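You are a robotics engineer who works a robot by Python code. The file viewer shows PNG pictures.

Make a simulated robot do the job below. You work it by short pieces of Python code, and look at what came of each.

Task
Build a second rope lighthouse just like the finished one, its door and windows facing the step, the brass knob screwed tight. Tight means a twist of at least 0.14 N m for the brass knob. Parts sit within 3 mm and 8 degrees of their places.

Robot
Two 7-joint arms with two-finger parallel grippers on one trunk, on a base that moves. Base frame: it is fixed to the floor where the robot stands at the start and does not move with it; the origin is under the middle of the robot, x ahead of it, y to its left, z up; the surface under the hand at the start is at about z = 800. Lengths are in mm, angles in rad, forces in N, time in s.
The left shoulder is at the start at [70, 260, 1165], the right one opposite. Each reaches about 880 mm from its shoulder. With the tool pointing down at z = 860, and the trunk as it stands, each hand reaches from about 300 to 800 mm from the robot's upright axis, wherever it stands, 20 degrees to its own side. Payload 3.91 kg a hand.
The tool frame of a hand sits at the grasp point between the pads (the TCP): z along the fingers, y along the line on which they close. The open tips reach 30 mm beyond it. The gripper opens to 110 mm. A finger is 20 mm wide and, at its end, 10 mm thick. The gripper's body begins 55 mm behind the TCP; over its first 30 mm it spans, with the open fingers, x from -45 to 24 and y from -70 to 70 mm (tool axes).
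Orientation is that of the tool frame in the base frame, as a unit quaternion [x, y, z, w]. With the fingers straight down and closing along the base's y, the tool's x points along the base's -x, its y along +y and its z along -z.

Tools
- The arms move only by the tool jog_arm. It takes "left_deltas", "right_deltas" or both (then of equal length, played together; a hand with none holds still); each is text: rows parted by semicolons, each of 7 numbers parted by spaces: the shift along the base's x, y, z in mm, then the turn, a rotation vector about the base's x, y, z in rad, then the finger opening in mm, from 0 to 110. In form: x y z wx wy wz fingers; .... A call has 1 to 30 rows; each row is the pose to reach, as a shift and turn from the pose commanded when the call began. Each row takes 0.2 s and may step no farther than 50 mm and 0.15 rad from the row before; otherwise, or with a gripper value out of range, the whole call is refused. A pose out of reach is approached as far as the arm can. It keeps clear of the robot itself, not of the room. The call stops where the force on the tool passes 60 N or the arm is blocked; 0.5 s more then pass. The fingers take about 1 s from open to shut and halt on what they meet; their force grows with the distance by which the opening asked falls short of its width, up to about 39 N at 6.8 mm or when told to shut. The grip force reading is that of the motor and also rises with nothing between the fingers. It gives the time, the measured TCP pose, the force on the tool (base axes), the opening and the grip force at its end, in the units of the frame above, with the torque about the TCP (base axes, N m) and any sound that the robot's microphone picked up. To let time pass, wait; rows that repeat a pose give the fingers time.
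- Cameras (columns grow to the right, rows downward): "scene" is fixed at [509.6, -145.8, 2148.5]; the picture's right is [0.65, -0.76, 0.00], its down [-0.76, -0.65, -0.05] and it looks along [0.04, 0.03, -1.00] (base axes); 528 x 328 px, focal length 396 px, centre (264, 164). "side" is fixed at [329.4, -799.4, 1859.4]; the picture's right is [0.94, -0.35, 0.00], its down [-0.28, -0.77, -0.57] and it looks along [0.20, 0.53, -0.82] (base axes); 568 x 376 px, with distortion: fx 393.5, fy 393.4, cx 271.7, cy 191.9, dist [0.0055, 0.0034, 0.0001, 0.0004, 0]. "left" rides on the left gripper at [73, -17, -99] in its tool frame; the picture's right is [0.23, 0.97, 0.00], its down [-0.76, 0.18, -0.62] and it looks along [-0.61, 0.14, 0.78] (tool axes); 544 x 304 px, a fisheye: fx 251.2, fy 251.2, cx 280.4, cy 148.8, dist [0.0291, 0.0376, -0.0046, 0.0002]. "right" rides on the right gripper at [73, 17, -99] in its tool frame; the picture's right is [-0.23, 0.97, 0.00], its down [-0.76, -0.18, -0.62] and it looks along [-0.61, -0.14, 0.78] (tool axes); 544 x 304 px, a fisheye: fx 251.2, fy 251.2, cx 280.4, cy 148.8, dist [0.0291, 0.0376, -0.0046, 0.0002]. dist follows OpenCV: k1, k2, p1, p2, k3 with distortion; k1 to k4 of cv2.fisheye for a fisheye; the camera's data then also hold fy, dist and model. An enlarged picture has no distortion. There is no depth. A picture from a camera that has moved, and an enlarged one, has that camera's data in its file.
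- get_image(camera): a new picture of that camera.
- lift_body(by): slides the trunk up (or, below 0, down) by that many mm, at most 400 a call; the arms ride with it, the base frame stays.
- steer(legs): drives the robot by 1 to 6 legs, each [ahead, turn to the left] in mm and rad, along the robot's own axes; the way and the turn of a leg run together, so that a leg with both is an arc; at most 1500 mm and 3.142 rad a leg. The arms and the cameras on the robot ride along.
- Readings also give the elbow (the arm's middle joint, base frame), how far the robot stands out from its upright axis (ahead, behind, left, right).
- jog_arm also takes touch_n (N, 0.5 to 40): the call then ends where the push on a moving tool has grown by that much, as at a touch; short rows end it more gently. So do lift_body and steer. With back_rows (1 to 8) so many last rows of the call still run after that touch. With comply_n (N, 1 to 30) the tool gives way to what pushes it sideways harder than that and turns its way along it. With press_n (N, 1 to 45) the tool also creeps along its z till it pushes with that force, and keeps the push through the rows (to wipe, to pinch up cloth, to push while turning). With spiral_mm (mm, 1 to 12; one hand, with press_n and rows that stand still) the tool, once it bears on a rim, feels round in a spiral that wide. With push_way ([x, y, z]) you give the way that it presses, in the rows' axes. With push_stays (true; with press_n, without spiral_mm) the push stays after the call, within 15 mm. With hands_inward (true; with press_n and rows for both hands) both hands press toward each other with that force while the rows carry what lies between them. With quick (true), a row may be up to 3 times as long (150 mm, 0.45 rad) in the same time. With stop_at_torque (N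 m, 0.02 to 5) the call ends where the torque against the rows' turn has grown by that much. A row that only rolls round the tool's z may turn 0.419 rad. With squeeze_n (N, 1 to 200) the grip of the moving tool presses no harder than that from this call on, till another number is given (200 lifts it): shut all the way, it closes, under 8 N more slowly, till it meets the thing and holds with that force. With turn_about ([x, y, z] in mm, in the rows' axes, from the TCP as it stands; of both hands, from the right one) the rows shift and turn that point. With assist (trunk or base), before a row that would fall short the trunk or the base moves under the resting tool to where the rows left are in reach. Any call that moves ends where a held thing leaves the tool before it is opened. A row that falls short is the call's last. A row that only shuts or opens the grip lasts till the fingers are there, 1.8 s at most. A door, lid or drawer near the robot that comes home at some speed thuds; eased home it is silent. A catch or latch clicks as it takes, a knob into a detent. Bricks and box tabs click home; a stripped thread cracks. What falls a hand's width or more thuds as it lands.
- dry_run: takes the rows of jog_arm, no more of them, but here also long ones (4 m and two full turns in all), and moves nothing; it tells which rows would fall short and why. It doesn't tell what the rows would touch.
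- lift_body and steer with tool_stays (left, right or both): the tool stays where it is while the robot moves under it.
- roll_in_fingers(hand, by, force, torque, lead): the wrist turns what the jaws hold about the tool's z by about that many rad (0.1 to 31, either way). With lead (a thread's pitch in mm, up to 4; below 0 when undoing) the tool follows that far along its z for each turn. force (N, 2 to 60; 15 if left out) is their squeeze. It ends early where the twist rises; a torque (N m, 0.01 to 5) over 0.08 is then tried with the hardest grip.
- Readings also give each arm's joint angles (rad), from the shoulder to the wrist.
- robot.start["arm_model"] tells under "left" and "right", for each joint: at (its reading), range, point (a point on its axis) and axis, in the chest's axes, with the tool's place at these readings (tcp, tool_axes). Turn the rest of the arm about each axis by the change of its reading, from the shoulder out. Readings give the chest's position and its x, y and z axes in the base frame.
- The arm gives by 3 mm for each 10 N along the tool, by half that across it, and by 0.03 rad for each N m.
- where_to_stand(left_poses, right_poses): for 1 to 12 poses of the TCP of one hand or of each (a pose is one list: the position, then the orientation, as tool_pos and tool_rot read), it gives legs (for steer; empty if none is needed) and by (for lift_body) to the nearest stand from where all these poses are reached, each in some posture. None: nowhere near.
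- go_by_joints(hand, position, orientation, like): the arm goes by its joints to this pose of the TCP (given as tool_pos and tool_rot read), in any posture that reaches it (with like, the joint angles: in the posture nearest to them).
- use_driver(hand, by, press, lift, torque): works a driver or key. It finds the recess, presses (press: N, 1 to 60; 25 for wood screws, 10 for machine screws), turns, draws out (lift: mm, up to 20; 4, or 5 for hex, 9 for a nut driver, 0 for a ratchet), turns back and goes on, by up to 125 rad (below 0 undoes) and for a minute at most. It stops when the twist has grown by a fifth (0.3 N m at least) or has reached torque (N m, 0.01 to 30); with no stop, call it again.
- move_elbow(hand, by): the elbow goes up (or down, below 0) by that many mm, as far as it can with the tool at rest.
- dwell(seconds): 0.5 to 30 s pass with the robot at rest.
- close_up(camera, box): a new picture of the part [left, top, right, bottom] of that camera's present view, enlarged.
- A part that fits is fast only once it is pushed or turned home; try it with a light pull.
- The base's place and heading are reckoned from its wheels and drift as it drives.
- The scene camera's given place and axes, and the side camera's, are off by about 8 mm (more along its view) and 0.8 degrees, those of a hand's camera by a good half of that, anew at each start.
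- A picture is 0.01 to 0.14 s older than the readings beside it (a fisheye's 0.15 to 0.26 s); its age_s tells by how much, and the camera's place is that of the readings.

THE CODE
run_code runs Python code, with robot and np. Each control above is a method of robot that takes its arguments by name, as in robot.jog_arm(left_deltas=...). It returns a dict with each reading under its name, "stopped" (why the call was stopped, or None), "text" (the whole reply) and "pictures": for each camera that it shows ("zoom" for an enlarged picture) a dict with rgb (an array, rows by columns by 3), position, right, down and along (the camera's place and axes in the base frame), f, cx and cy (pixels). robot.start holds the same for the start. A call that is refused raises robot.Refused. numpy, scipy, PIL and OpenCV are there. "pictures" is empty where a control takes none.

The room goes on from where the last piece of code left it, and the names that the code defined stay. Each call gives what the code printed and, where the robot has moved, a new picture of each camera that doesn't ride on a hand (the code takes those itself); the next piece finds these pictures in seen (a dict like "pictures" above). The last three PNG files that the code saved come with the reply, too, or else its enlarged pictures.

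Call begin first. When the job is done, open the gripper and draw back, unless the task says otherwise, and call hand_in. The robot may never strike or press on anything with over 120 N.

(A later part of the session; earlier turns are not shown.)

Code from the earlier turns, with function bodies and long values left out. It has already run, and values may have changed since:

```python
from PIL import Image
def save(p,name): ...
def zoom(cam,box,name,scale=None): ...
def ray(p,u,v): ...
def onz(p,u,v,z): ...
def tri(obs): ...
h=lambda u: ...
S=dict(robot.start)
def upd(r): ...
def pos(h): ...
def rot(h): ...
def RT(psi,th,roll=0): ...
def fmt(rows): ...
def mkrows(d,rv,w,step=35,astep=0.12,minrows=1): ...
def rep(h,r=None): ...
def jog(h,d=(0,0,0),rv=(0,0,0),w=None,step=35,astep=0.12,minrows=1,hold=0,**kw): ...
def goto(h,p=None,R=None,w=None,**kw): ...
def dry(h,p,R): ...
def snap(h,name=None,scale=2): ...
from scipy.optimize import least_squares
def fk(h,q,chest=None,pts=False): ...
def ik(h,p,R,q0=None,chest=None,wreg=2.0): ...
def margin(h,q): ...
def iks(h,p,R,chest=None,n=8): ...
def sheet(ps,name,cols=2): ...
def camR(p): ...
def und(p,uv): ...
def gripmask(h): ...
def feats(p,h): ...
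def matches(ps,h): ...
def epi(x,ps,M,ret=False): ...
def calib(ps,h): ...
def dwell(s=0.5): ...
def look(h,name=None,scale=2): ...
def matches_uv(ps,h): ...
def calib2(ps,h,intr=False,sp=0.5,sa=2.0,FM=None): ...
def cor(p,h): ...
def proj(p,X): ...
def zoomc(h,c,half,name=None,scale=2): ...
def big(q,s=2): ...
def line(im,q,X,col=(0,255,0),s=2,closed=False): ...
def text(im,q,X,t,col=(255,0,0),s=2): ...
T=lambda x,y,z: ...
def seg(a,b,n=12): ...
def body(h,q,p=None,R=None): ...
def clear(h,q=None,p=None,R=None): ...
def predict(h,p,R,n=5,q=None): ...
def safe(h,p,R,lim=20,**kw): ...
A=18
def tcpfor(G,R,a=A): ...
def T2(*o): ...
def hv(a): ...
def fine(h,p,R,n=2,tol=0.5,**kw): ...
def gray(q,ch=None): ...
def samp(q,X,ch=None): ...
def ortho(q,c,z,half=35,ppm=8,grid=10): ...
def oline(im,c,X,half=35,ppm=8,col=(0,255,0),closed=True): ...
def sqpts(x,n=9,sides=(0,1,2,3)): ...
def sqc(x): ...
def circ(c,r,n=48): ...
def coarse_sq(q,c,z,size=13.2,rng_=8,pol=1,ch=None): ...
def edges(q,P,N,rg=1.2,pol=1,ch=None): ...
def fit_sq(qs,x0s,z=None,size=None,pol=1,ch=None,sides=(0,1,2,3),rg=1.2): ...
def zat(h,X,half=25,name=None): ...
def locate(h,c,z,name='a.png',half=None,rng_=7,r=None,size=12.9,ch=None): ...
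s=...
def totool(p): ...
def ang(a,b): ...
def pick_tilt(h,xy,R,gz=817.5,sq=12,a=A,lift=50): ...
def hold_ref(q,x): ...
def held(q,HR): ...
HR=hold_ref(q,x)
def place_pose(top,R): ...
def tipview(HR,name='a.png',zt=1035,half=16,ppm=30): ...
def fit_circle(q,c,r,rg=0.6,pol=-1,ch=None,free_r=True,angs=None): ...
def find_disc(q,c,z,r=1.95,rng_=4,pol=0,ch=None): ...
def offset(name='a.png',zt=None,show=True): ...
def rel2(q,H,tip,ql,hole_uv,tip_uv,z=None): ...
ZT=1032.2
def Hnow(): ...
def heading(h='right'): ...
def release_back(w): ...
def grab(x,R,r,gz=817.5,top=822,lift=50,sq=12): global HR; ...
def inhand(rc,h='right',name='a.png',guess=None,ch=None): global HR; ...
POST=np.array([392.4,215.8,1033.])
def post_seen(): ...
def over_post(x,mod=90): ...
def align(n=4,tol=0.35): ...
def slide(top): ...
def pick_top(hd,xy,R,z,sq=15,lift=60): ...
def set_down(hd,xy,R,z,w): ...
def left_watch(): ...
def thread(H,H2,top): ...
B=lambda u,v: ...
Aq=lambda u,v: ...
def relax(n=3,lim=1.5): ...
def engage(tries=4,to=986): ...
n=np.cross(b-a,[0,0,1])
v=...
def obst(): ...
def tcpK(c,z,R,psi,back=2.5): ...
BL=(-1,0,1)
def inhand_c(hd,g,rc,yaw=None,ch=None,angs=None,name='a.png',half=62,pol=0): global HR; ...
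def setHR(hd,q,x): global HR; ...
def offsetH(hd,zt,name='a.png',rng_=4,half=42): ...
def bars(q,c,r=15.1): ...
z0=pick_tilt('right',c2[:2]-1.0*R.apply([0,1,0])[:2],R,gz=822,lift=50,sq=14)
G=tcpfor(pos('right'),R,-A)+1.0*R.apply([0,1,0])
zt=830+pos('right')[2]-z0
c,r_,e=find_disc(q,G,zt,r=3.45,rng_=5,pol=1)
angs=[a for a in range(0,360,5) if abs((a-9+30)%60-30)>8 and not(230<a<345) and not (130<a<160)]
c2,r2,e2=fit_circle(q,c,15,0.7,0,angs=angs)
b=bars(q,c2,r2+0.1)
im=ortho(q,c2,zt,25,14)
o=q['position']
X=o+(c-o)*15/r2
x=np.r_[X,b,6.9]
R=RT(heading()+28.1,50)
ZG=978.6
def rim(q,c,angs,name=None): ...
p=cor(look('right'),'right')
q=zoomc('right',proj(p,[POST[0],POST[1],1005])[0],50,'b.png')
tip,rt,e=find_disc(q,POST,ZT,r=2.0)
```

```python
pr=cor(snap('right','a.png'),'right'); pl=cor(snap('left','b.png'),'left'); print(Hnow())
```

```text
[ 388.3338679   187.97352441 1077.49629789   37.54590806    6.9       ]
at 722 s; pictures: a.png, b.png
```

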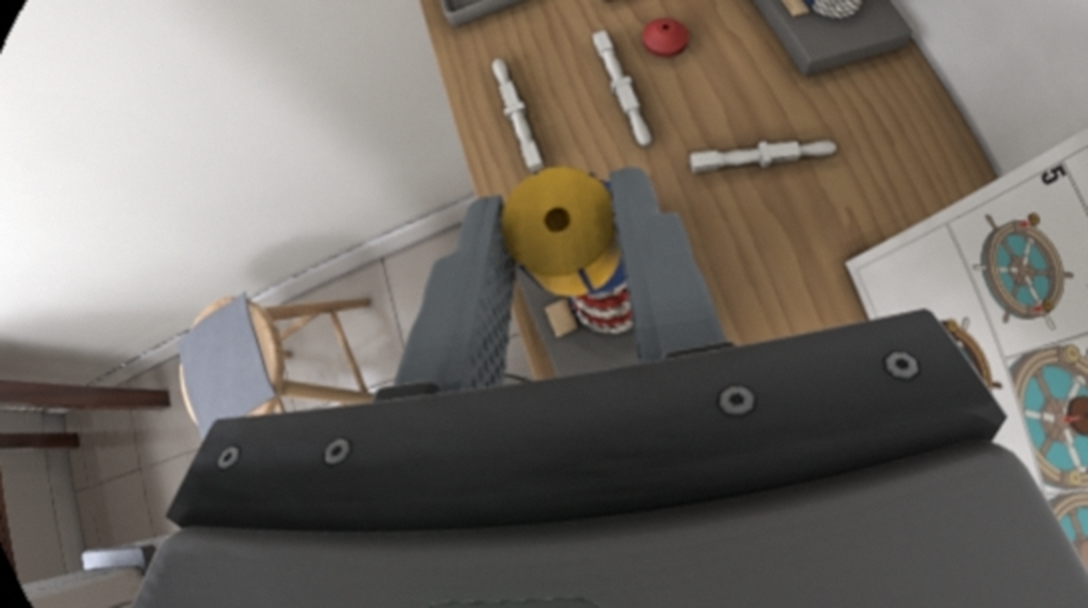

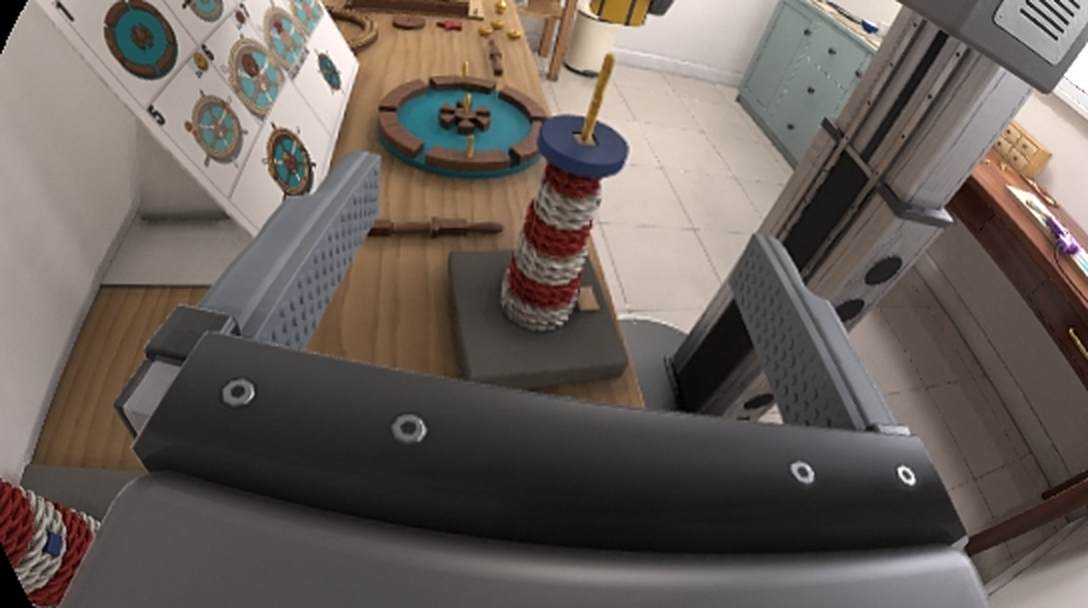

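```python
print(heading('right'), (R*rot('right').inv()).magnitude())
P=place_pose([POST[0],POST[1],1072],R)
safe('right',P+[0,0,2],R,step=10,touch_n=3); fine('right',place_pose([POST[0],POST[1],1069],R),R,2,touch_n=3)
print(Hnow().round(2),S['right_force'])
pl=cor(snap('left'),'left'); ql=zoomc('left',proj(pl,[POST[0],POST[1],1035])[0],40,'b.png')
pr=cor(snap('right'),'right'); qr=zoomc('right',proj(pr,[POST[0],POST[1],1040])[0],60,'a.png')
```

```text
82.63391531853874 0.009369631705283996
   right [ 388.9  200.7 1078.5] q [1.56, -0.023, -1.71, 1.922, -0.618, -0.426, -1.276] clear [(86, 'grip', 'post'), (95, 'neck', 'post')]
[ 393.73  216.88 1070.51   37.53    6.9 ] [-0.1, -0.2, -0.5]
at 726 s; pictures: scene, side, b.png, a.png
```

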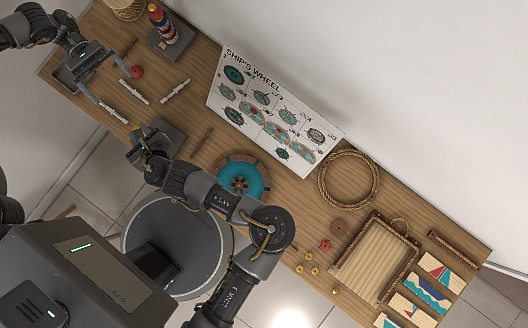

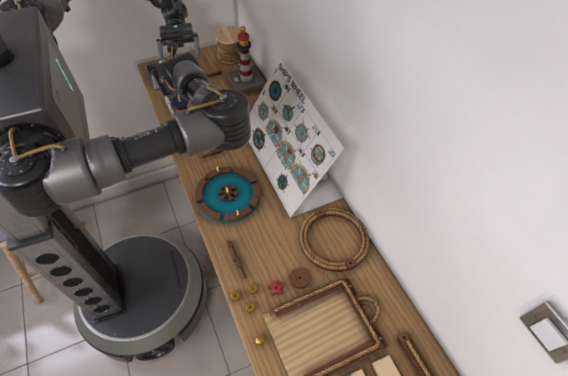

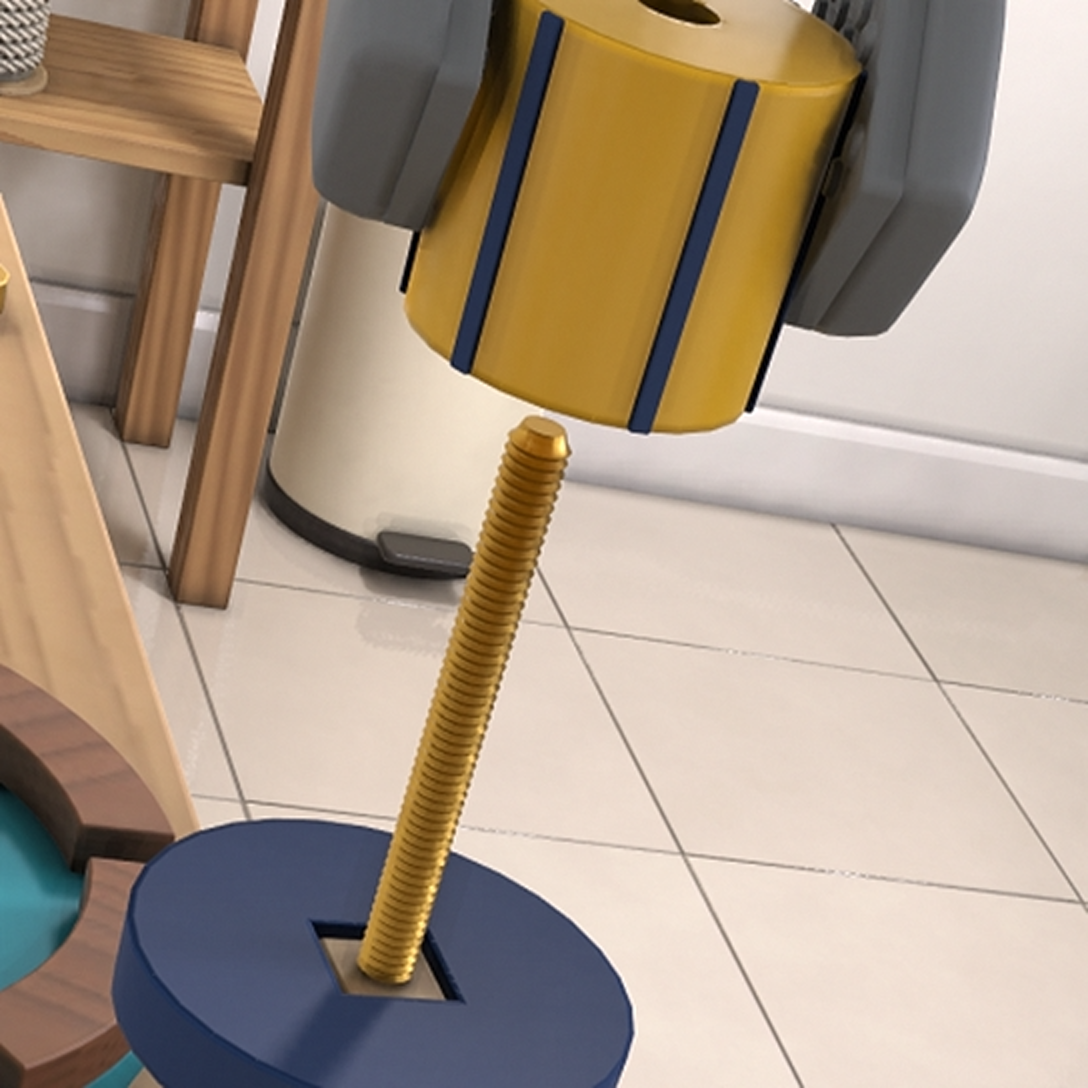

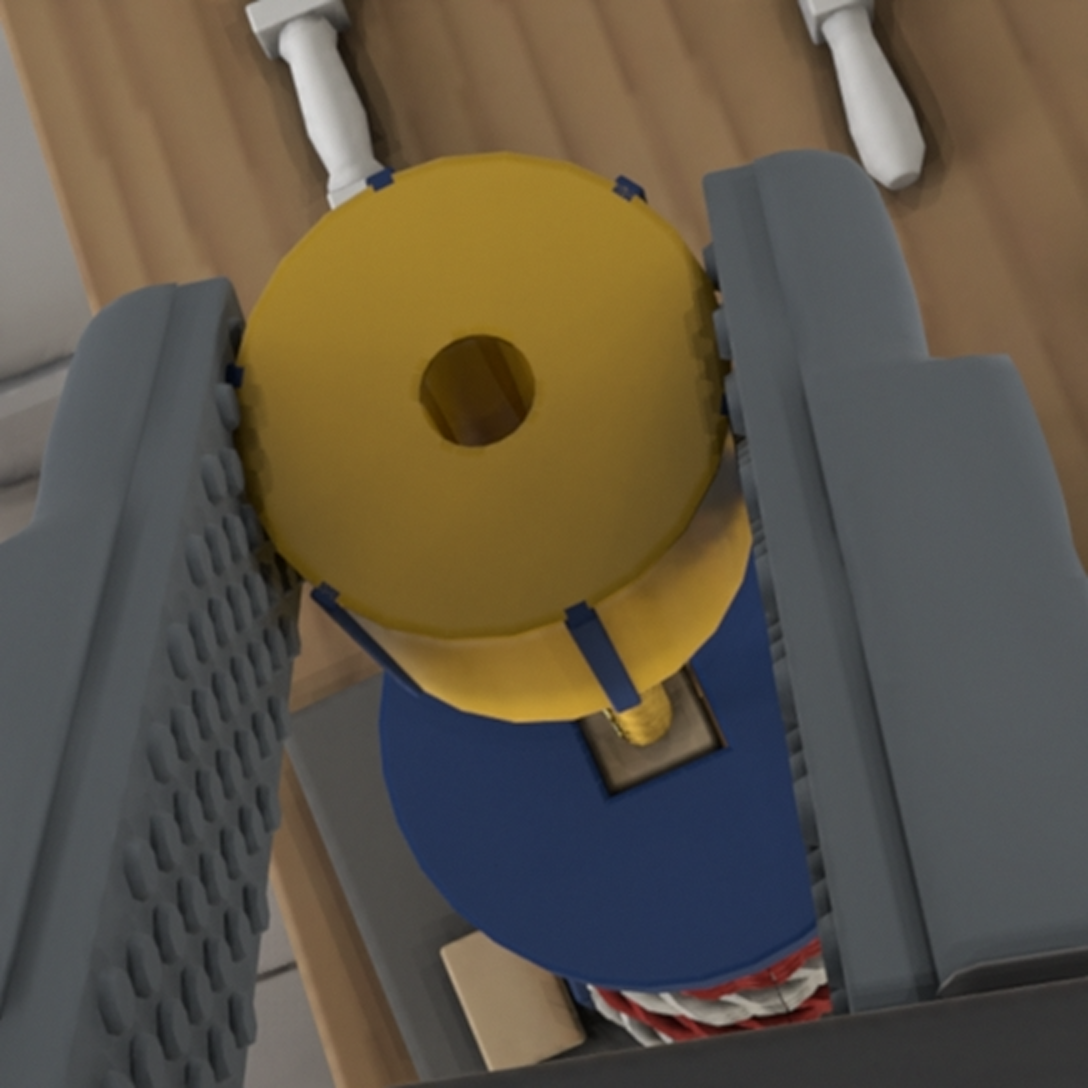

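```python
def u2(q,u,scale=2): return (np.array(u,float)+0.5)/scale-0.5
print(qr['rgb'].shape, ql['rgb'].shape)
H=held(qr,HR)
c,r,e=rim(qr,POST,np.arange(170,290,5),'a.png'); print('H',H.round(2),'gallery rim',c.round(2),r,e)
for u in [(603,795),(725,745)]: print(onz(qr,h(u),ZG))
print('screw base',onz(qr,h((645,719)),ZG-2))
# left camera
tipL=onz(ql,h((541,426)),1034.5); print('tipL',tipL, ql['position'])
bars_px=[(462,372),(640,432),(750,410),(403,290)]
tops_px=[(552,14),(745,84)]
def res(x):
    out=[]
    for u,a in zip(bars_px,[97,157,217,37]):
        X=np.array([x[0],x[1],x[2]])+15.6*hv(a+x[3]); out+=list(proj(ql,X)[0]-h(u))
    for u,a in zip(tops_px,[97,157]):
        X=np.array([x[0],x[1],x[2]+x[4]])+15.4*hv(a+x[3]); out+=list(proj(ql,X)[0]-h(u))
    return out
for a0 in [0,-60]:
    s=least_squares(res,[390,214,1040,a0,31]); print(s.x.round(2),np.round(s.fun,1))
```

```text
(544, 544, 3) (544, 544, 3)
H [ 393.73  216.88 1070.51   37.53    6.9 ] gallery rim [394.26 216.12 978.6 ] 27.939717801318267 0.06644995112147356
Traceback (most recent call last):
  File "code106", line 5, in <module>
    for u in [(603,795),(725,745)]: print(onz(qr,h(u),ZG))
                                                 ~^^^
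  File "code5", line 8, in <lambda>
    h=lambda u:(u+0.5)/2-0.5
                ~^~~~
TypeError: can only concatenate tuple (not "float") to tuple
at 726 s; pictures: a.png
```

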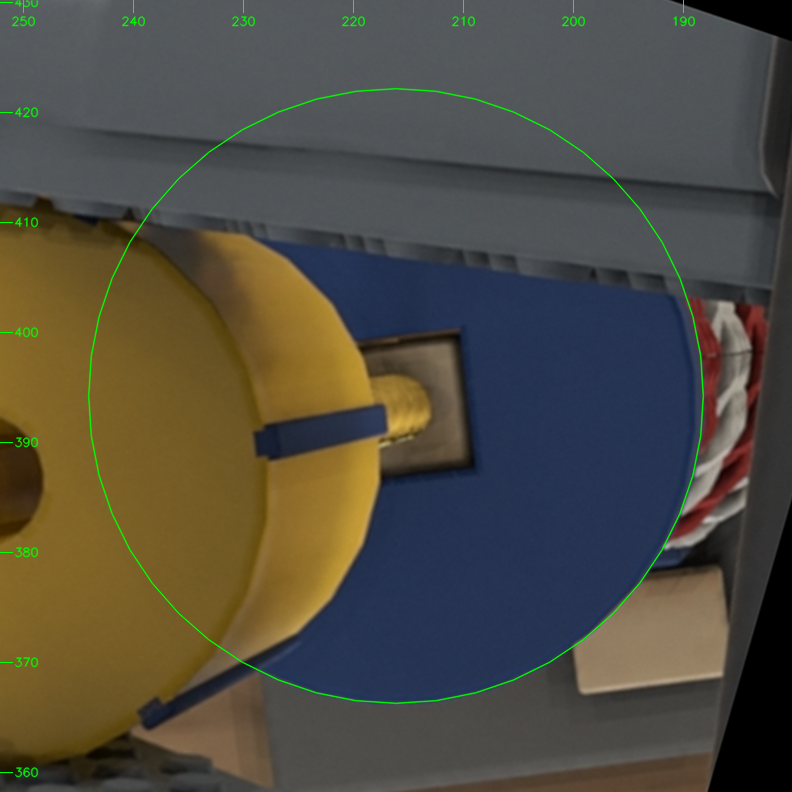

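```python
hh=lambda u:h(np.array(u,float))
for u in [(603,795),(725,745)]: print(onz(qr,hh(u),ZG))
print('screw base',onz(qr,hh((643,719)),ZG-2))
tipL=onz(ql,hh((541,426)),1034.5); print('tipL',tipL, ql['position'])
bars_px=[(462,372),(640,432),(750,410),(403,290)]
tops_px=[(552,14),(745,84)]
def res(x):
    out=[]
    for u,a in zip(bars_px,[37,97,157,-23]):
        X=np.array([x[0],x[1],x[2]])+15.6*hv(a+x[3]); out+=list(proj(ql,X)[0]-hh(u))
    for u,a in zip(tops_px,[37,97]):
        X=np.array([x[0],x[1],x[2]+x[4]])+15.4*hv(a+x[3]); out+=list(proj(ql,X)[0]-hh(u))
    return out
s=least_squares(res,[390,214,1040,0,31]); print(s.x.round(2),np.round(s.fun,1))
v=tipL-ql['position']; v[2]=0; v/=np.linalg.norm(v); n=np.array([-v[1],v[0],0]); print('view',v,'lateral off tip-lantern',(tipL-s.x[:3])@n,n)
```

```text
Traceback (most recent call last):
  File "code107", line 2, in <module>
    for u in [(603,795),(725,745)]: print(onz(qr,hh(u),ZG))
                                          ~~~^^^^^^^^^^^^^
TypeError: onz() missing 1 required positional argument: 'z'
at 726 s; pictures: none, as the robot has not moved
```

```python
oz=lambda q,u,z:onz(q,*hh(u),z)
for u in [(603,795),(725,745)]: print(oz(qr,u,ZG))
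print('screw base',oz(qr,(643,719),ZG-2))
tipL=oz(ql,(541,426),1034.5); print('tipL',tipL, ql['position'])
bars_px=[(462,372),(640,432),(750,410),(403,290)]
tops_px=[(552,14),(745,84)]
def res(x):
    out=[]
    for u,a in zip(bars_px,[37,97,157,-23]):
        X=np.array([x[0],x[1],x[2]])+15.6*hv(a+x[3]); out+=list(proj(ql,X)[0]-hh(u))
    for u,a in zip(tops_px,[37,97]):
        X=np.array([x[0],x[1],x[2]+x[4]])+15.4*hv(a+x[3]); out+=list(proj(ql,X)[0]-hh(u))
    return out
s=least_squares(res,[390,214,1040,0,31]); print(s.x.round(2),np.round(s.fun,1))
v=tipL-ql['position']; v[2]=0; v/=np.linalg.norm(v); n=np.array([-v[1],v[0],0]); print('view',v,'lateral off tip-lantern',(tipL-s.x[:3])@n,n)
```

```text
[387.18538877 209.31625201 978.6       ]
[400.1755626  210.48568487 978.6       ]
screw base [393.08239323 215.92650959 976.6       ]
tipL [ 391.67807163  221.86579774 1034.5       ] [ 471.62842084  465.22578547 1126.41580613]
[3.90740e+02 2.22180e+02 1.04125e+03 4.60000e-01 2.56900e+01] [-2.  -0.9 -1.4  0.9 -0.9 -0.   0.4 -1.2  1.8  0.9  1.8  0.1]
view [-0.31211527 -0.95004424  0.        ] lateral off tip-lantern 0.984371720669754 [ 0.95004424 -0.31211527  0.        ]
at 726 s; pictures: none, as the robot has not moved
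```

```python
rep('left'); LW1=(pos('left'),rot('left'))
for psi,th,d,z in [(-45,70,130,1030),(-45,55,120,1040),(-35,60,120,1030),(-55,75,140,1030),(-140,70,130,1050),(-135,60,110,1060)]:
    p=np.r_[POST[:2],z]-d*hv(psi); Rr=RT(psi,th)
    print(psi,th,p.round(),dry('left',p,Rr)[:160],predict('left',p,Rr))
```

```text
left pos [ 440.1  386.  1040.3] F [1.0, 0.1, 0.1] T [-0.01, 0.02, 0.02] w 109.8 g 0.0 q [1.386, 1.187, -1.88, 1.429, -0.66, 1.377, -2.707] elb [233.2, 596.8, 1251.2] stop: None
-45 70 [ 300.  308. 1030.] every row is in reach ([(10, 'upper', 'lwall'), (13, 'upper', 'lwall'), (14, 'upper', 'lwall')], array([ 1.43,  1.72, -2.55,  2.49,  0.36,  0.04, -2.43]))
-45 55 [ 308.  301. 1040.] left hand would fall short: row 7 (row 7: joint 4 at its end (1 is at the shoulder); short by 19.0 mm and 0.122 rad; the last pose is in reach with the trunk mo ([(10, 'upper', 'lwall'), (11, 'upper', 'lwall'), (13, 'upper', 'lwall')], array([ 1.06,  1.71, -1.88,  2.49,  0.  , -0.07, -2.14]))
-35 60 [ 294.  285. 1030.] left hand would fall short: row 7, 8 (row 7: joint 4 at its end (1 is at the shoulder); short by 11.0 mm and 0.07 rad; the last pose is in reach with the trunk  ([(10, 'upper', 'lwall'), (11, 'upper', 'lwall'), (12, 'upper', 'lwall')], array([ 1.34,  1.62, -2.55,  2.49,  0.47, -0.08, -2.39]))
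-55 75 [ 312.  330. 1030.] every row is in reach ([(10, 'upper', 'lwall'), (11, 'upper', 'lwall'), (16, 'upper', 'lwall')], array([ 0.95,  1.69, -2.01,  2.33,  0.34,  0.35, -2.35]))
-140 70 [ 492.  299. 1050.] every row is in reach ([(27, 'wrist', 'model'), (34, 'wrist', 'model'), (39, 'neck', 'model')], array([ 1.75,  0.56, -2.55,  1.22, -0.56,  1.65, -2.98]))
-135 60 [ 470.  294. 1060.] every row is in reach ([(67, 'upper', 'lwall'), (77, 'fore', 'lwall'), (77, 'wrist', 'model')], array([ 1.88,  0.62, -2.54,  1.42, -0.67,  1.4 , -2.98]))
at 726 s; pictures: scene, side
```

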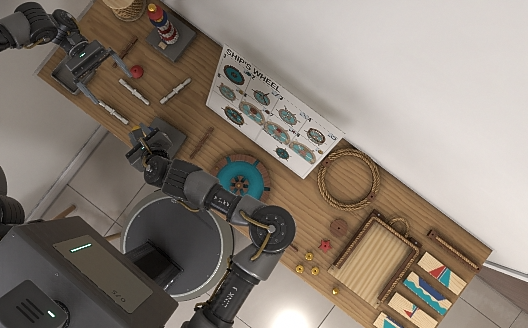

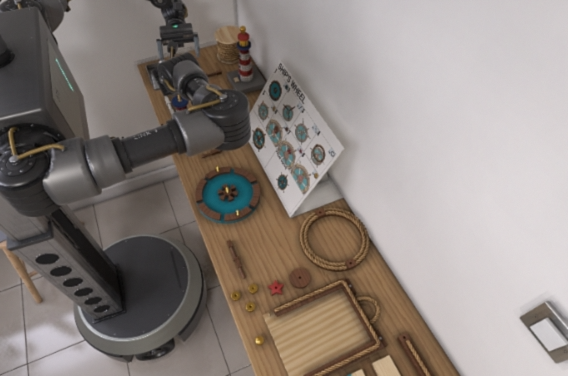

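```python
jog('right',d=(1.0,-0.5,0),hold=1)
pL=np.array([488,312,1062.]); RL=RT(-133,68)
print(predict('left',pL,RL))
safe('left',pL,RL,touch_n=5)
dwell(); pl=cor(snap('left','a.png'),'left'); ql=zoomc('left',proj(pl,[POST[0],POST[1],1030])[0],50,'b.png'); print(ql['position'],Hnow())
```

```text
([(49, 'wrist', 'model'), (59, 'wrist', 'model'), (61, 'neck', 'model')], array([ 1.8 ,  0.62, -2.55,  1.26, -0.63,  1.6 , -2.98]))
Traceback (most recent call last):
  File "code111", line 4, in <module>
    safe('left',pL,RL,touch_n=5)
    ~~~~^^^^^^^^^^^^^^^^^^^^^^^^
  File "code18", line 43, in safe
    assert 'every row' in t,t
           ^^^^^^^^^^^^^^^^
AssertionError: left hand would fall short: row 5 (row 5: joint 3, 7 at its end (1 is at the shoulder); short by 4.0 mm and 0.035 rad; another posture of the arm reaches the last pose; with assist the robot looks for a place from which the rows are in reach)
at 727 s; pictures: scene, side
```

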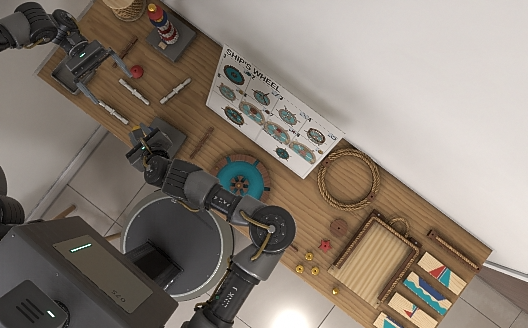

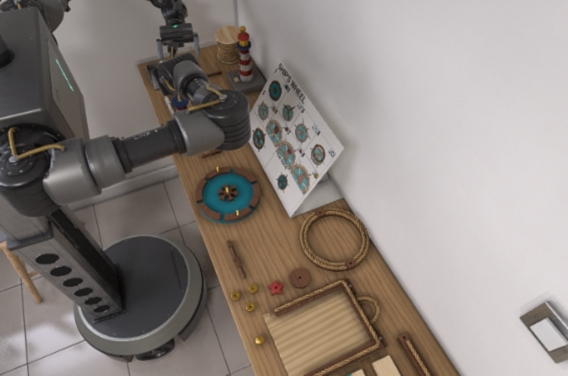

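```python
pL=np.array([515,295,1055.]); RL=RT(-112,70)
print(predict('left',pL,RL))
safe('left',pL,RL,touch_n=5)
dwell(); pl=cor(snap('left','a.png'),'left'); ql=zoomc('left',proj(pl,[POST[0],POST[1],1030])[0],50,'b.png'); print(ql['position'],Hnow())
```

```text
([(57, 'wrist', 'model'), (60, 'upper', 'lwall'), (67, 'neck', 'model')], array([ 1.59,  0.84, -2.04,  1.29, -0.74,  1.34, -2.72]))
   left [ 514.1  297.1 1055.1] q [1.602, 0.834, -2.065, 1.286, -0.726, 1.351, -2.721] clear [(56, 'wrist', 'model'), (66, 'neck', 'model')]
[ 556.99319065  352.08108687 1155.37784897] [ 394.77064022  217.04643913 1070.07729623   37.57444114    6.9       ]
at 733 s; pictures: scene, side, a.png, b.png
```

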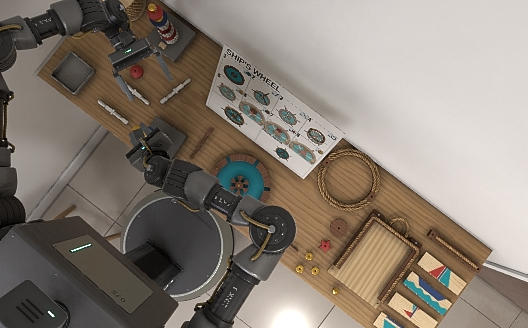

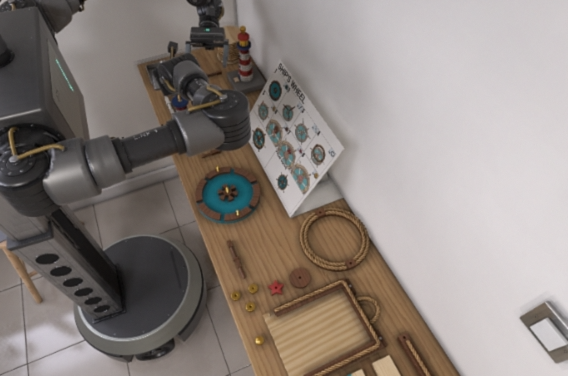

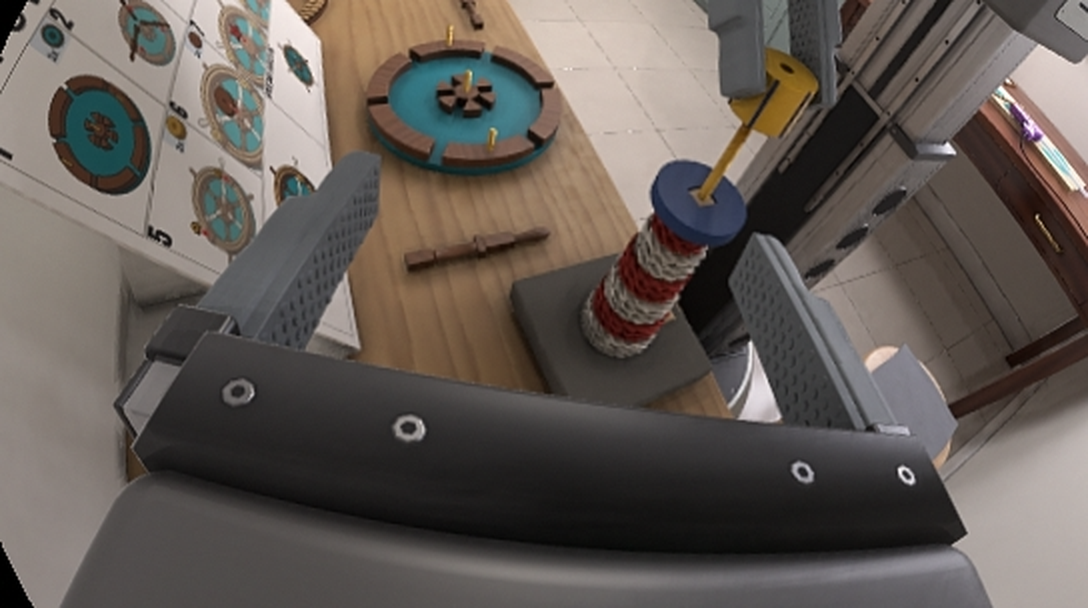

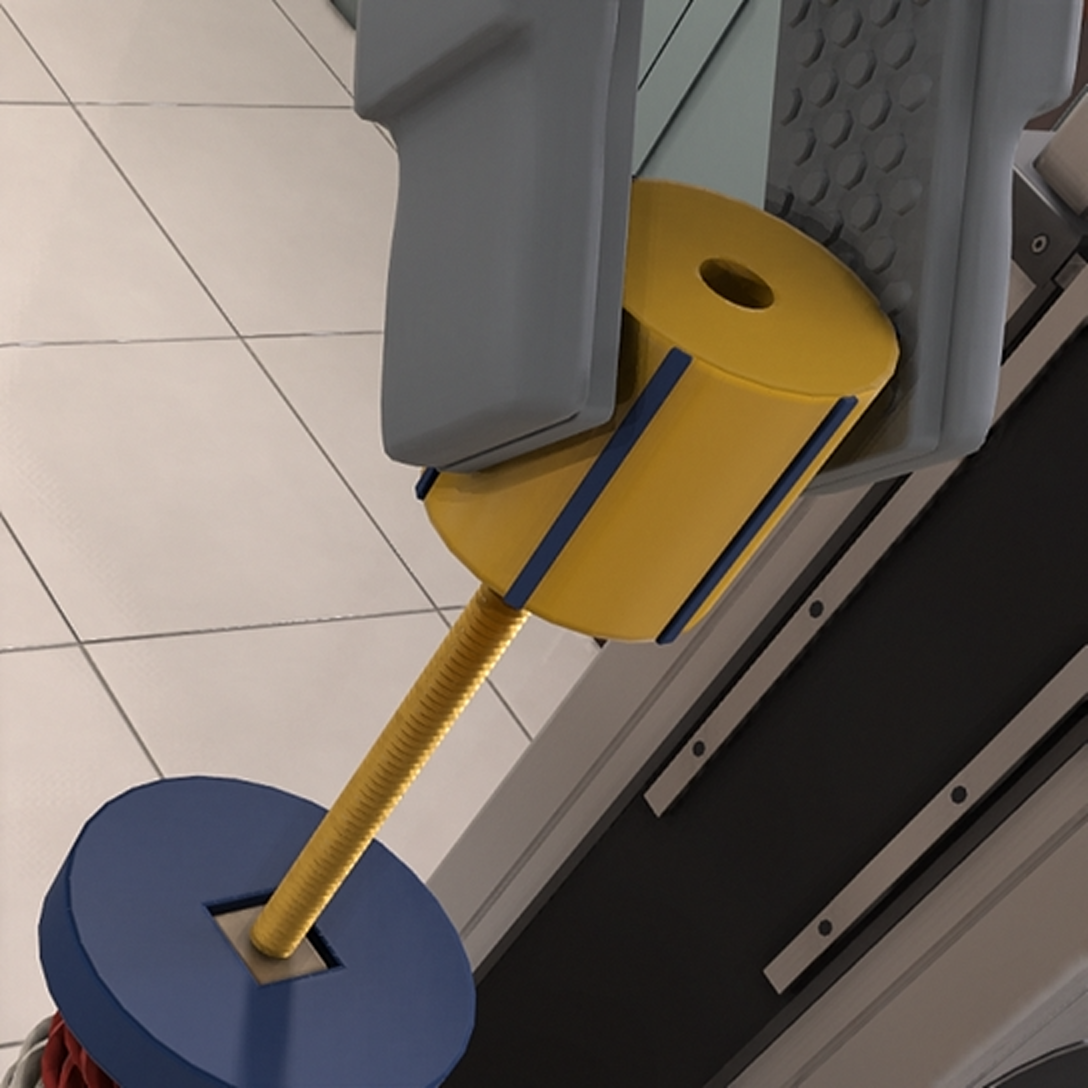

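```python
r=jog('right',d=(0.1,-1.0,-4),step=2,touch_n=2.5); dwell()
pl=cor(snap('left'),'left'); ql=zoomc('left',proj(pl,[POST[0],POST[1],1030])[0],50,'b.png'); print(ql['position'],Hnow(),S['right_force'])
```

```text
[ 556.89345563  352.18097196 1155.47803065] [ 393.5338623   215.27074506 1067.31570916   37.52558489    6.9       ] [0.6, 0.3, -0.3]
at 734 s; pictures: scene, side, b.png
```

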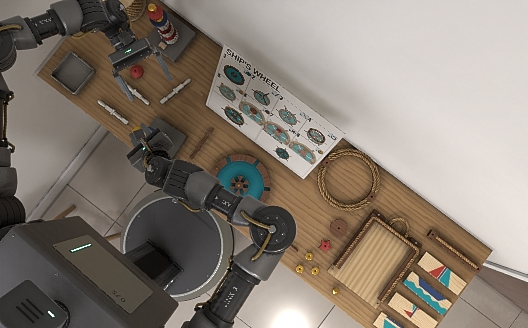

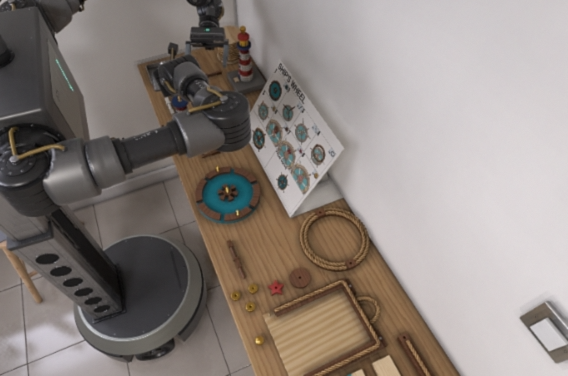

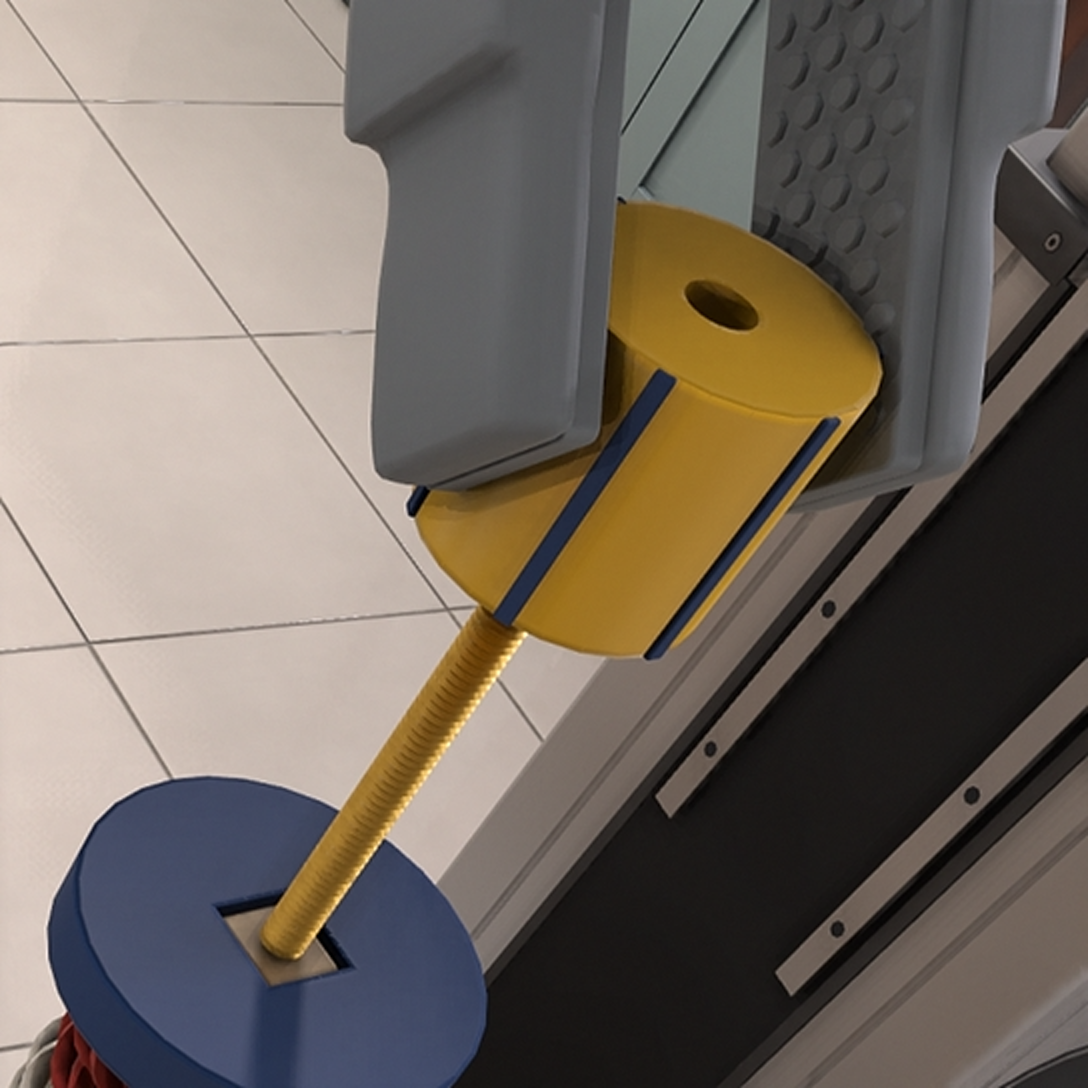

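```python
r=jog('right',d=(0,0,-15),step=1,touch_n=3); dwell(); print(Hnow().round(2),S['right_force'],S['right_wrist_torque'])
pl=cor(snap('left'),'left'); ql=zoomc('left',proj(pl,[POST[0],POST[1],1020])[0],50,'b.png')
```

```text
STOPPED: stopped in row 7 (right hand): the force on the tool changed by as much as was asked; the commanded pose now lies on the row's line, as far along as the tool got
[ 394.04  215.26 1063.33   37.56    6.9 ] [-0.6, 0.1, 1.2] [-0.03, -0.02, 0.0]
at 737 s; pictures: scene, side, b.png
```

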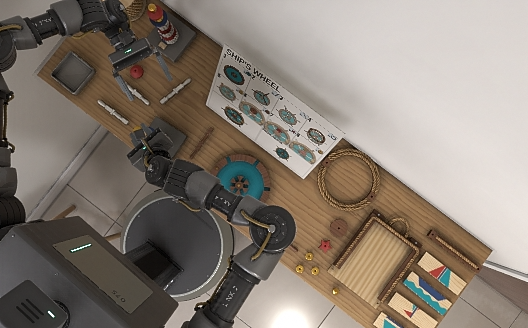

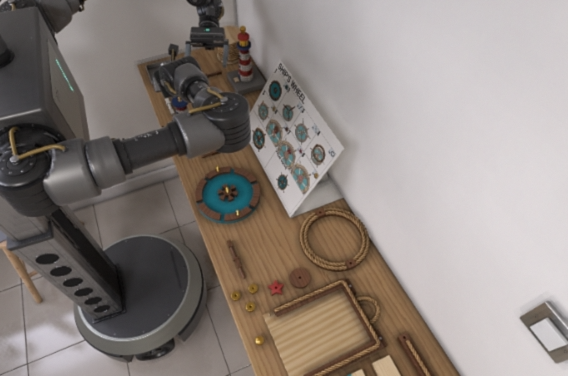

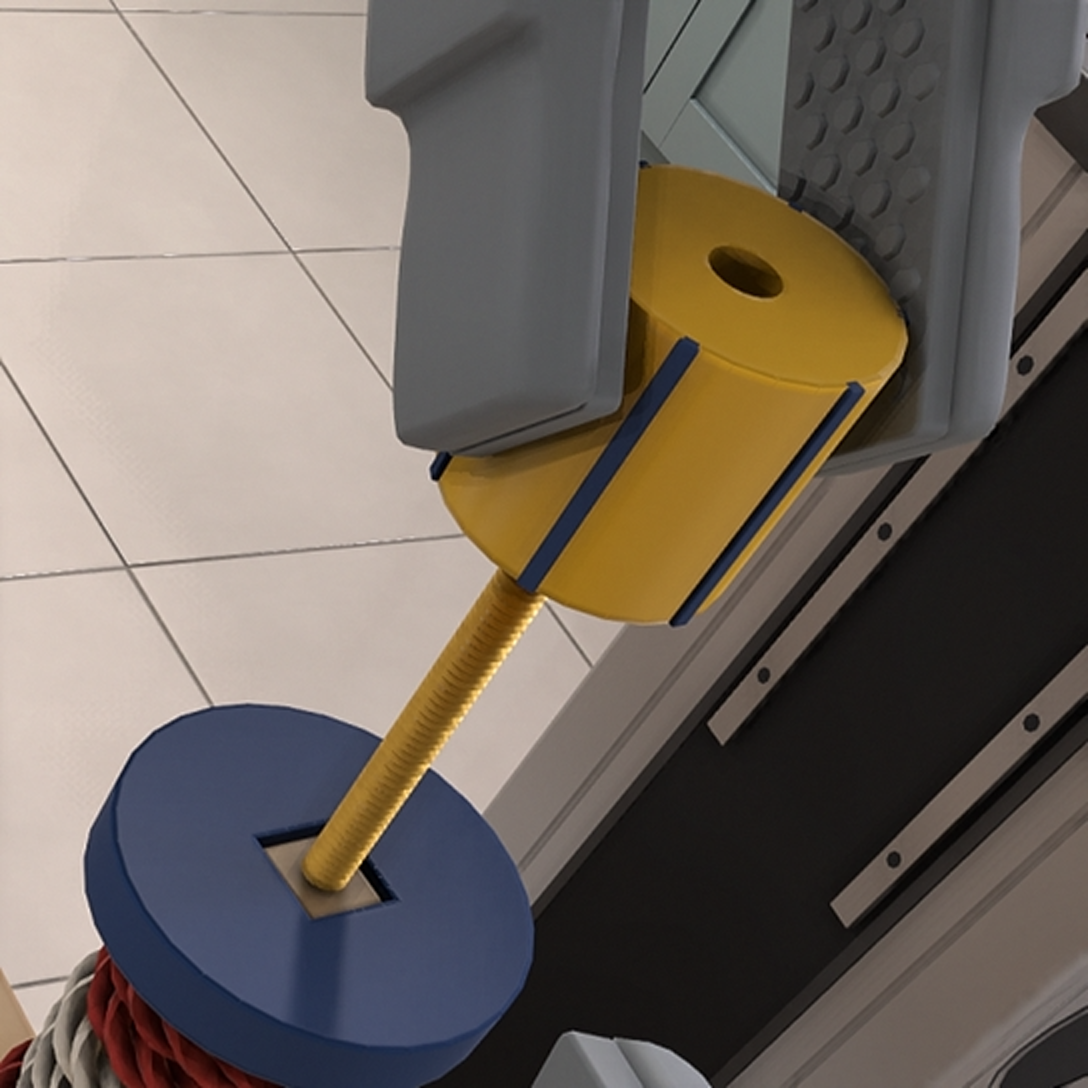

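```python
jog('right',d=(0,0,1.5),hold=1)
LW2=(pos('left'),rot('left'))
safe('left',[440,375,1050],RT(-100,78),touch_n=5)
pL=np.array([365,365,1050.]); RL=RT(-92,75); print(predict('left',pL,RL))
safe('left',pL,RL,touch_n=5)
dwell(); pl=cor(snap('left'),'left'); ql=zoomc('left',proj(pl,[POST[0],POST[1],1025])[0],50,'b.png'); print(ql['position'],Hnow())
```

```text
left [ 441.6  374.7 1049. ] q [1.431, 1.199, -1.885, 1.491, -0.642, 1.312, -2.646] clear [(48, 'upper', 'lwall'), (58, 'fore', 'lwall')]
([(16, 'upper', 'lwall'), (19, 'upper', 'lwall'), (24, 'upper', 'lwall')], array([ 1.32,  1.48, -1.81,  1.87, -0.45,  1.04, -2.47]))
Traceback (most recent call last):
  File "code115", line 5, in <module>
    safe('left',pL,RL,touch_n=5)
    ~~~~^^^^^^^^^^^^^^^^^^^^^^^^
  File "code18", line 45, in safe
    assert w[0][0]>=lim,(w,q)
           ^^^^^^^^^^^^
AssertionError: ([(16, 'upper', 'lwall'), (19, 'upper', 'lwall'), (24, 'upper', 'lwall')], array([ 1.32,  1.48, -1.81,  1.87, -0.45,  1.04, -2.47]))
at 742 s; pictures: scene, side
```

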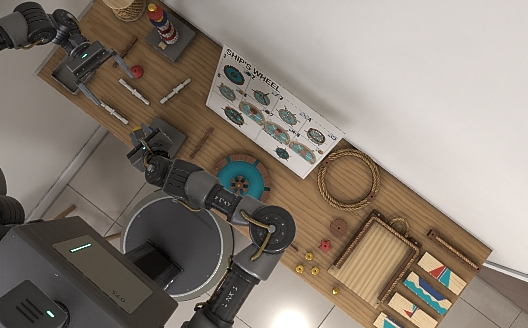

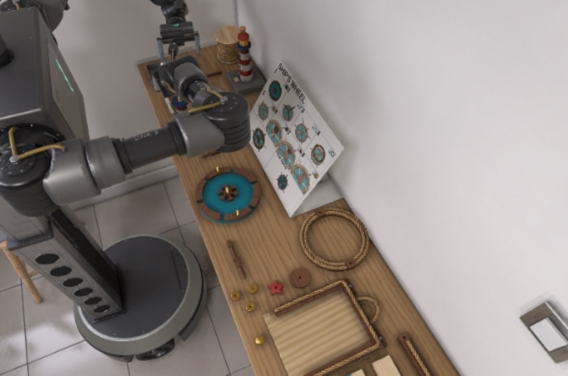

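```python
pL=np.array([392,345,1050.]); RL=RT(-100,75); print(predict('left',pL,RL))
safe('left',pL,RL,touch_n=5)
dwell(); pl=cor(snap('left'),'left'); ql=zoomc('left',proj(pl,[POST[0],POST[1],1020])[0],55,'b.png'); print(ql['position'],Hnow())
```

```text
([(30, 'upper', 'lwall'), (33, 'upper', 'lwall'), (36, 'upper', 'lwall')], array([ 1.39,  1.32, -1.83,  1.77, -0.59,  1.11, -2.56]))
   left [ 390.5  344.5 1051.1] q [1.379, 1.33, -1.815, 1.775, -0.59, 1.108, -2.564] clear [(29, 'upper', 'lwall'), (39, 'fore', 'lwall')]
[ 419.7585262   417.74206347 1144.79929754] [ 395.28368974  215.61455114 1063.91179598   37.54470675    6.9       ]
at 745 s; pictures: scene, side, b.png
```

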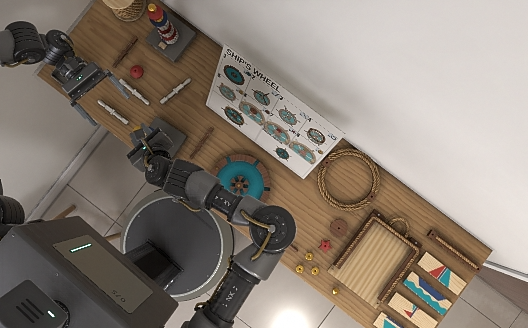

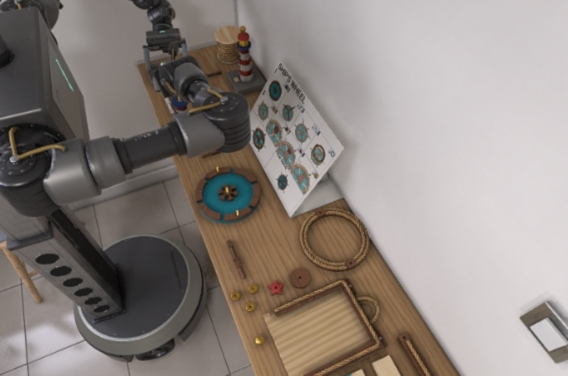

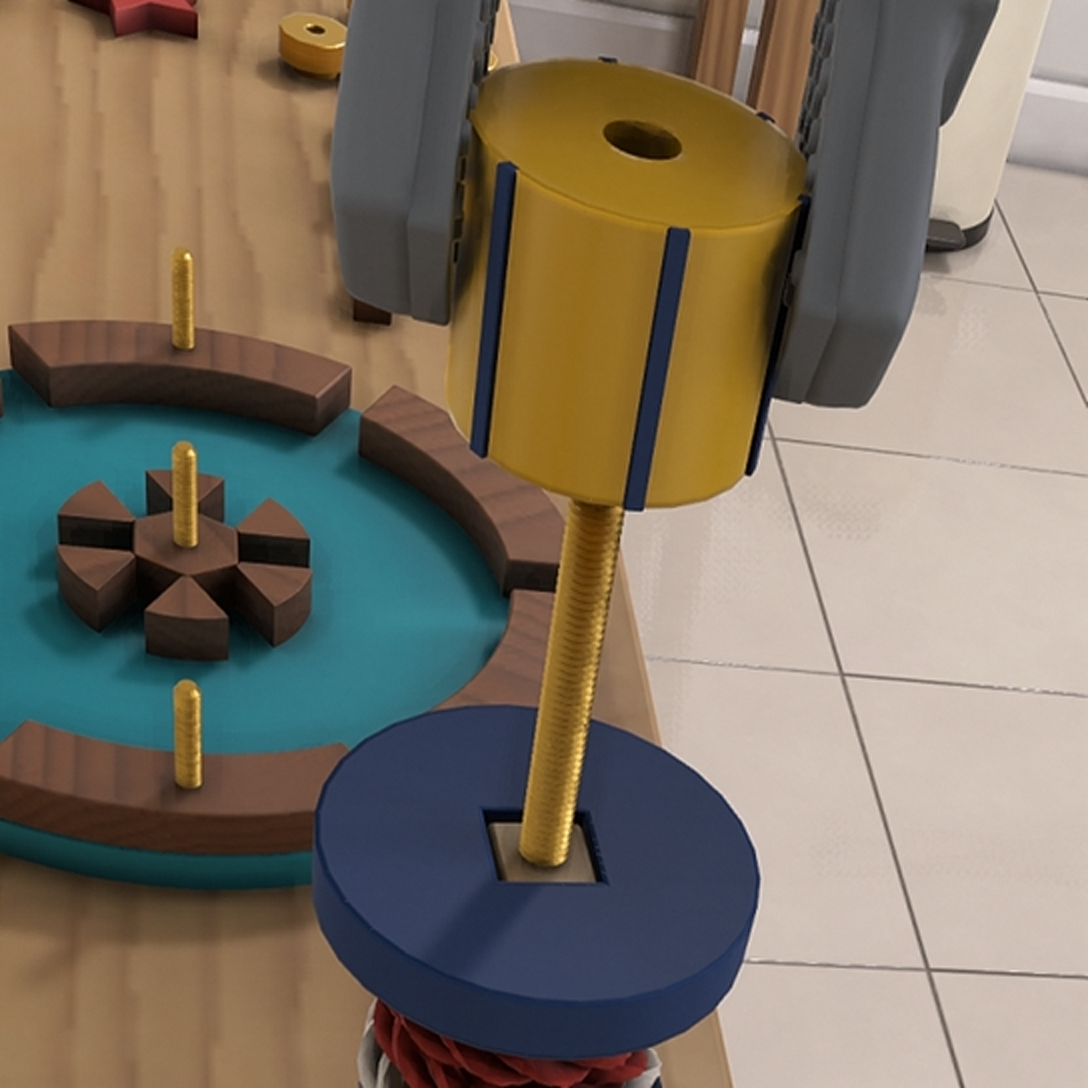

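```python
LW3=(pos('left'),rot('left'))
jog('right',d=(-0.9,-1.2,0.5),hold=2); print(Hnow().round(2))
r=jog('right',d=(0,0,-12),step=1,touch_n=3); dwell(); print(Hnow().round(2),S['right_force'],S['right_wrist_torque'])
pl=cor(snap('left'),'left'); ql=zoomc('left',proj(pl,[POST[0],POST[1],1020])[0],55,'b.png')
```

```text
[ 393.24  214.41 1064.98   37.55    6.9 ]
[ 392.72  213.66 1052.54   37.59    6.9 ] [0.6, 1.0, -0.4] [-0.02, 0.01, 0.0]
at 749 s; pictures: scene, side, b.png
```

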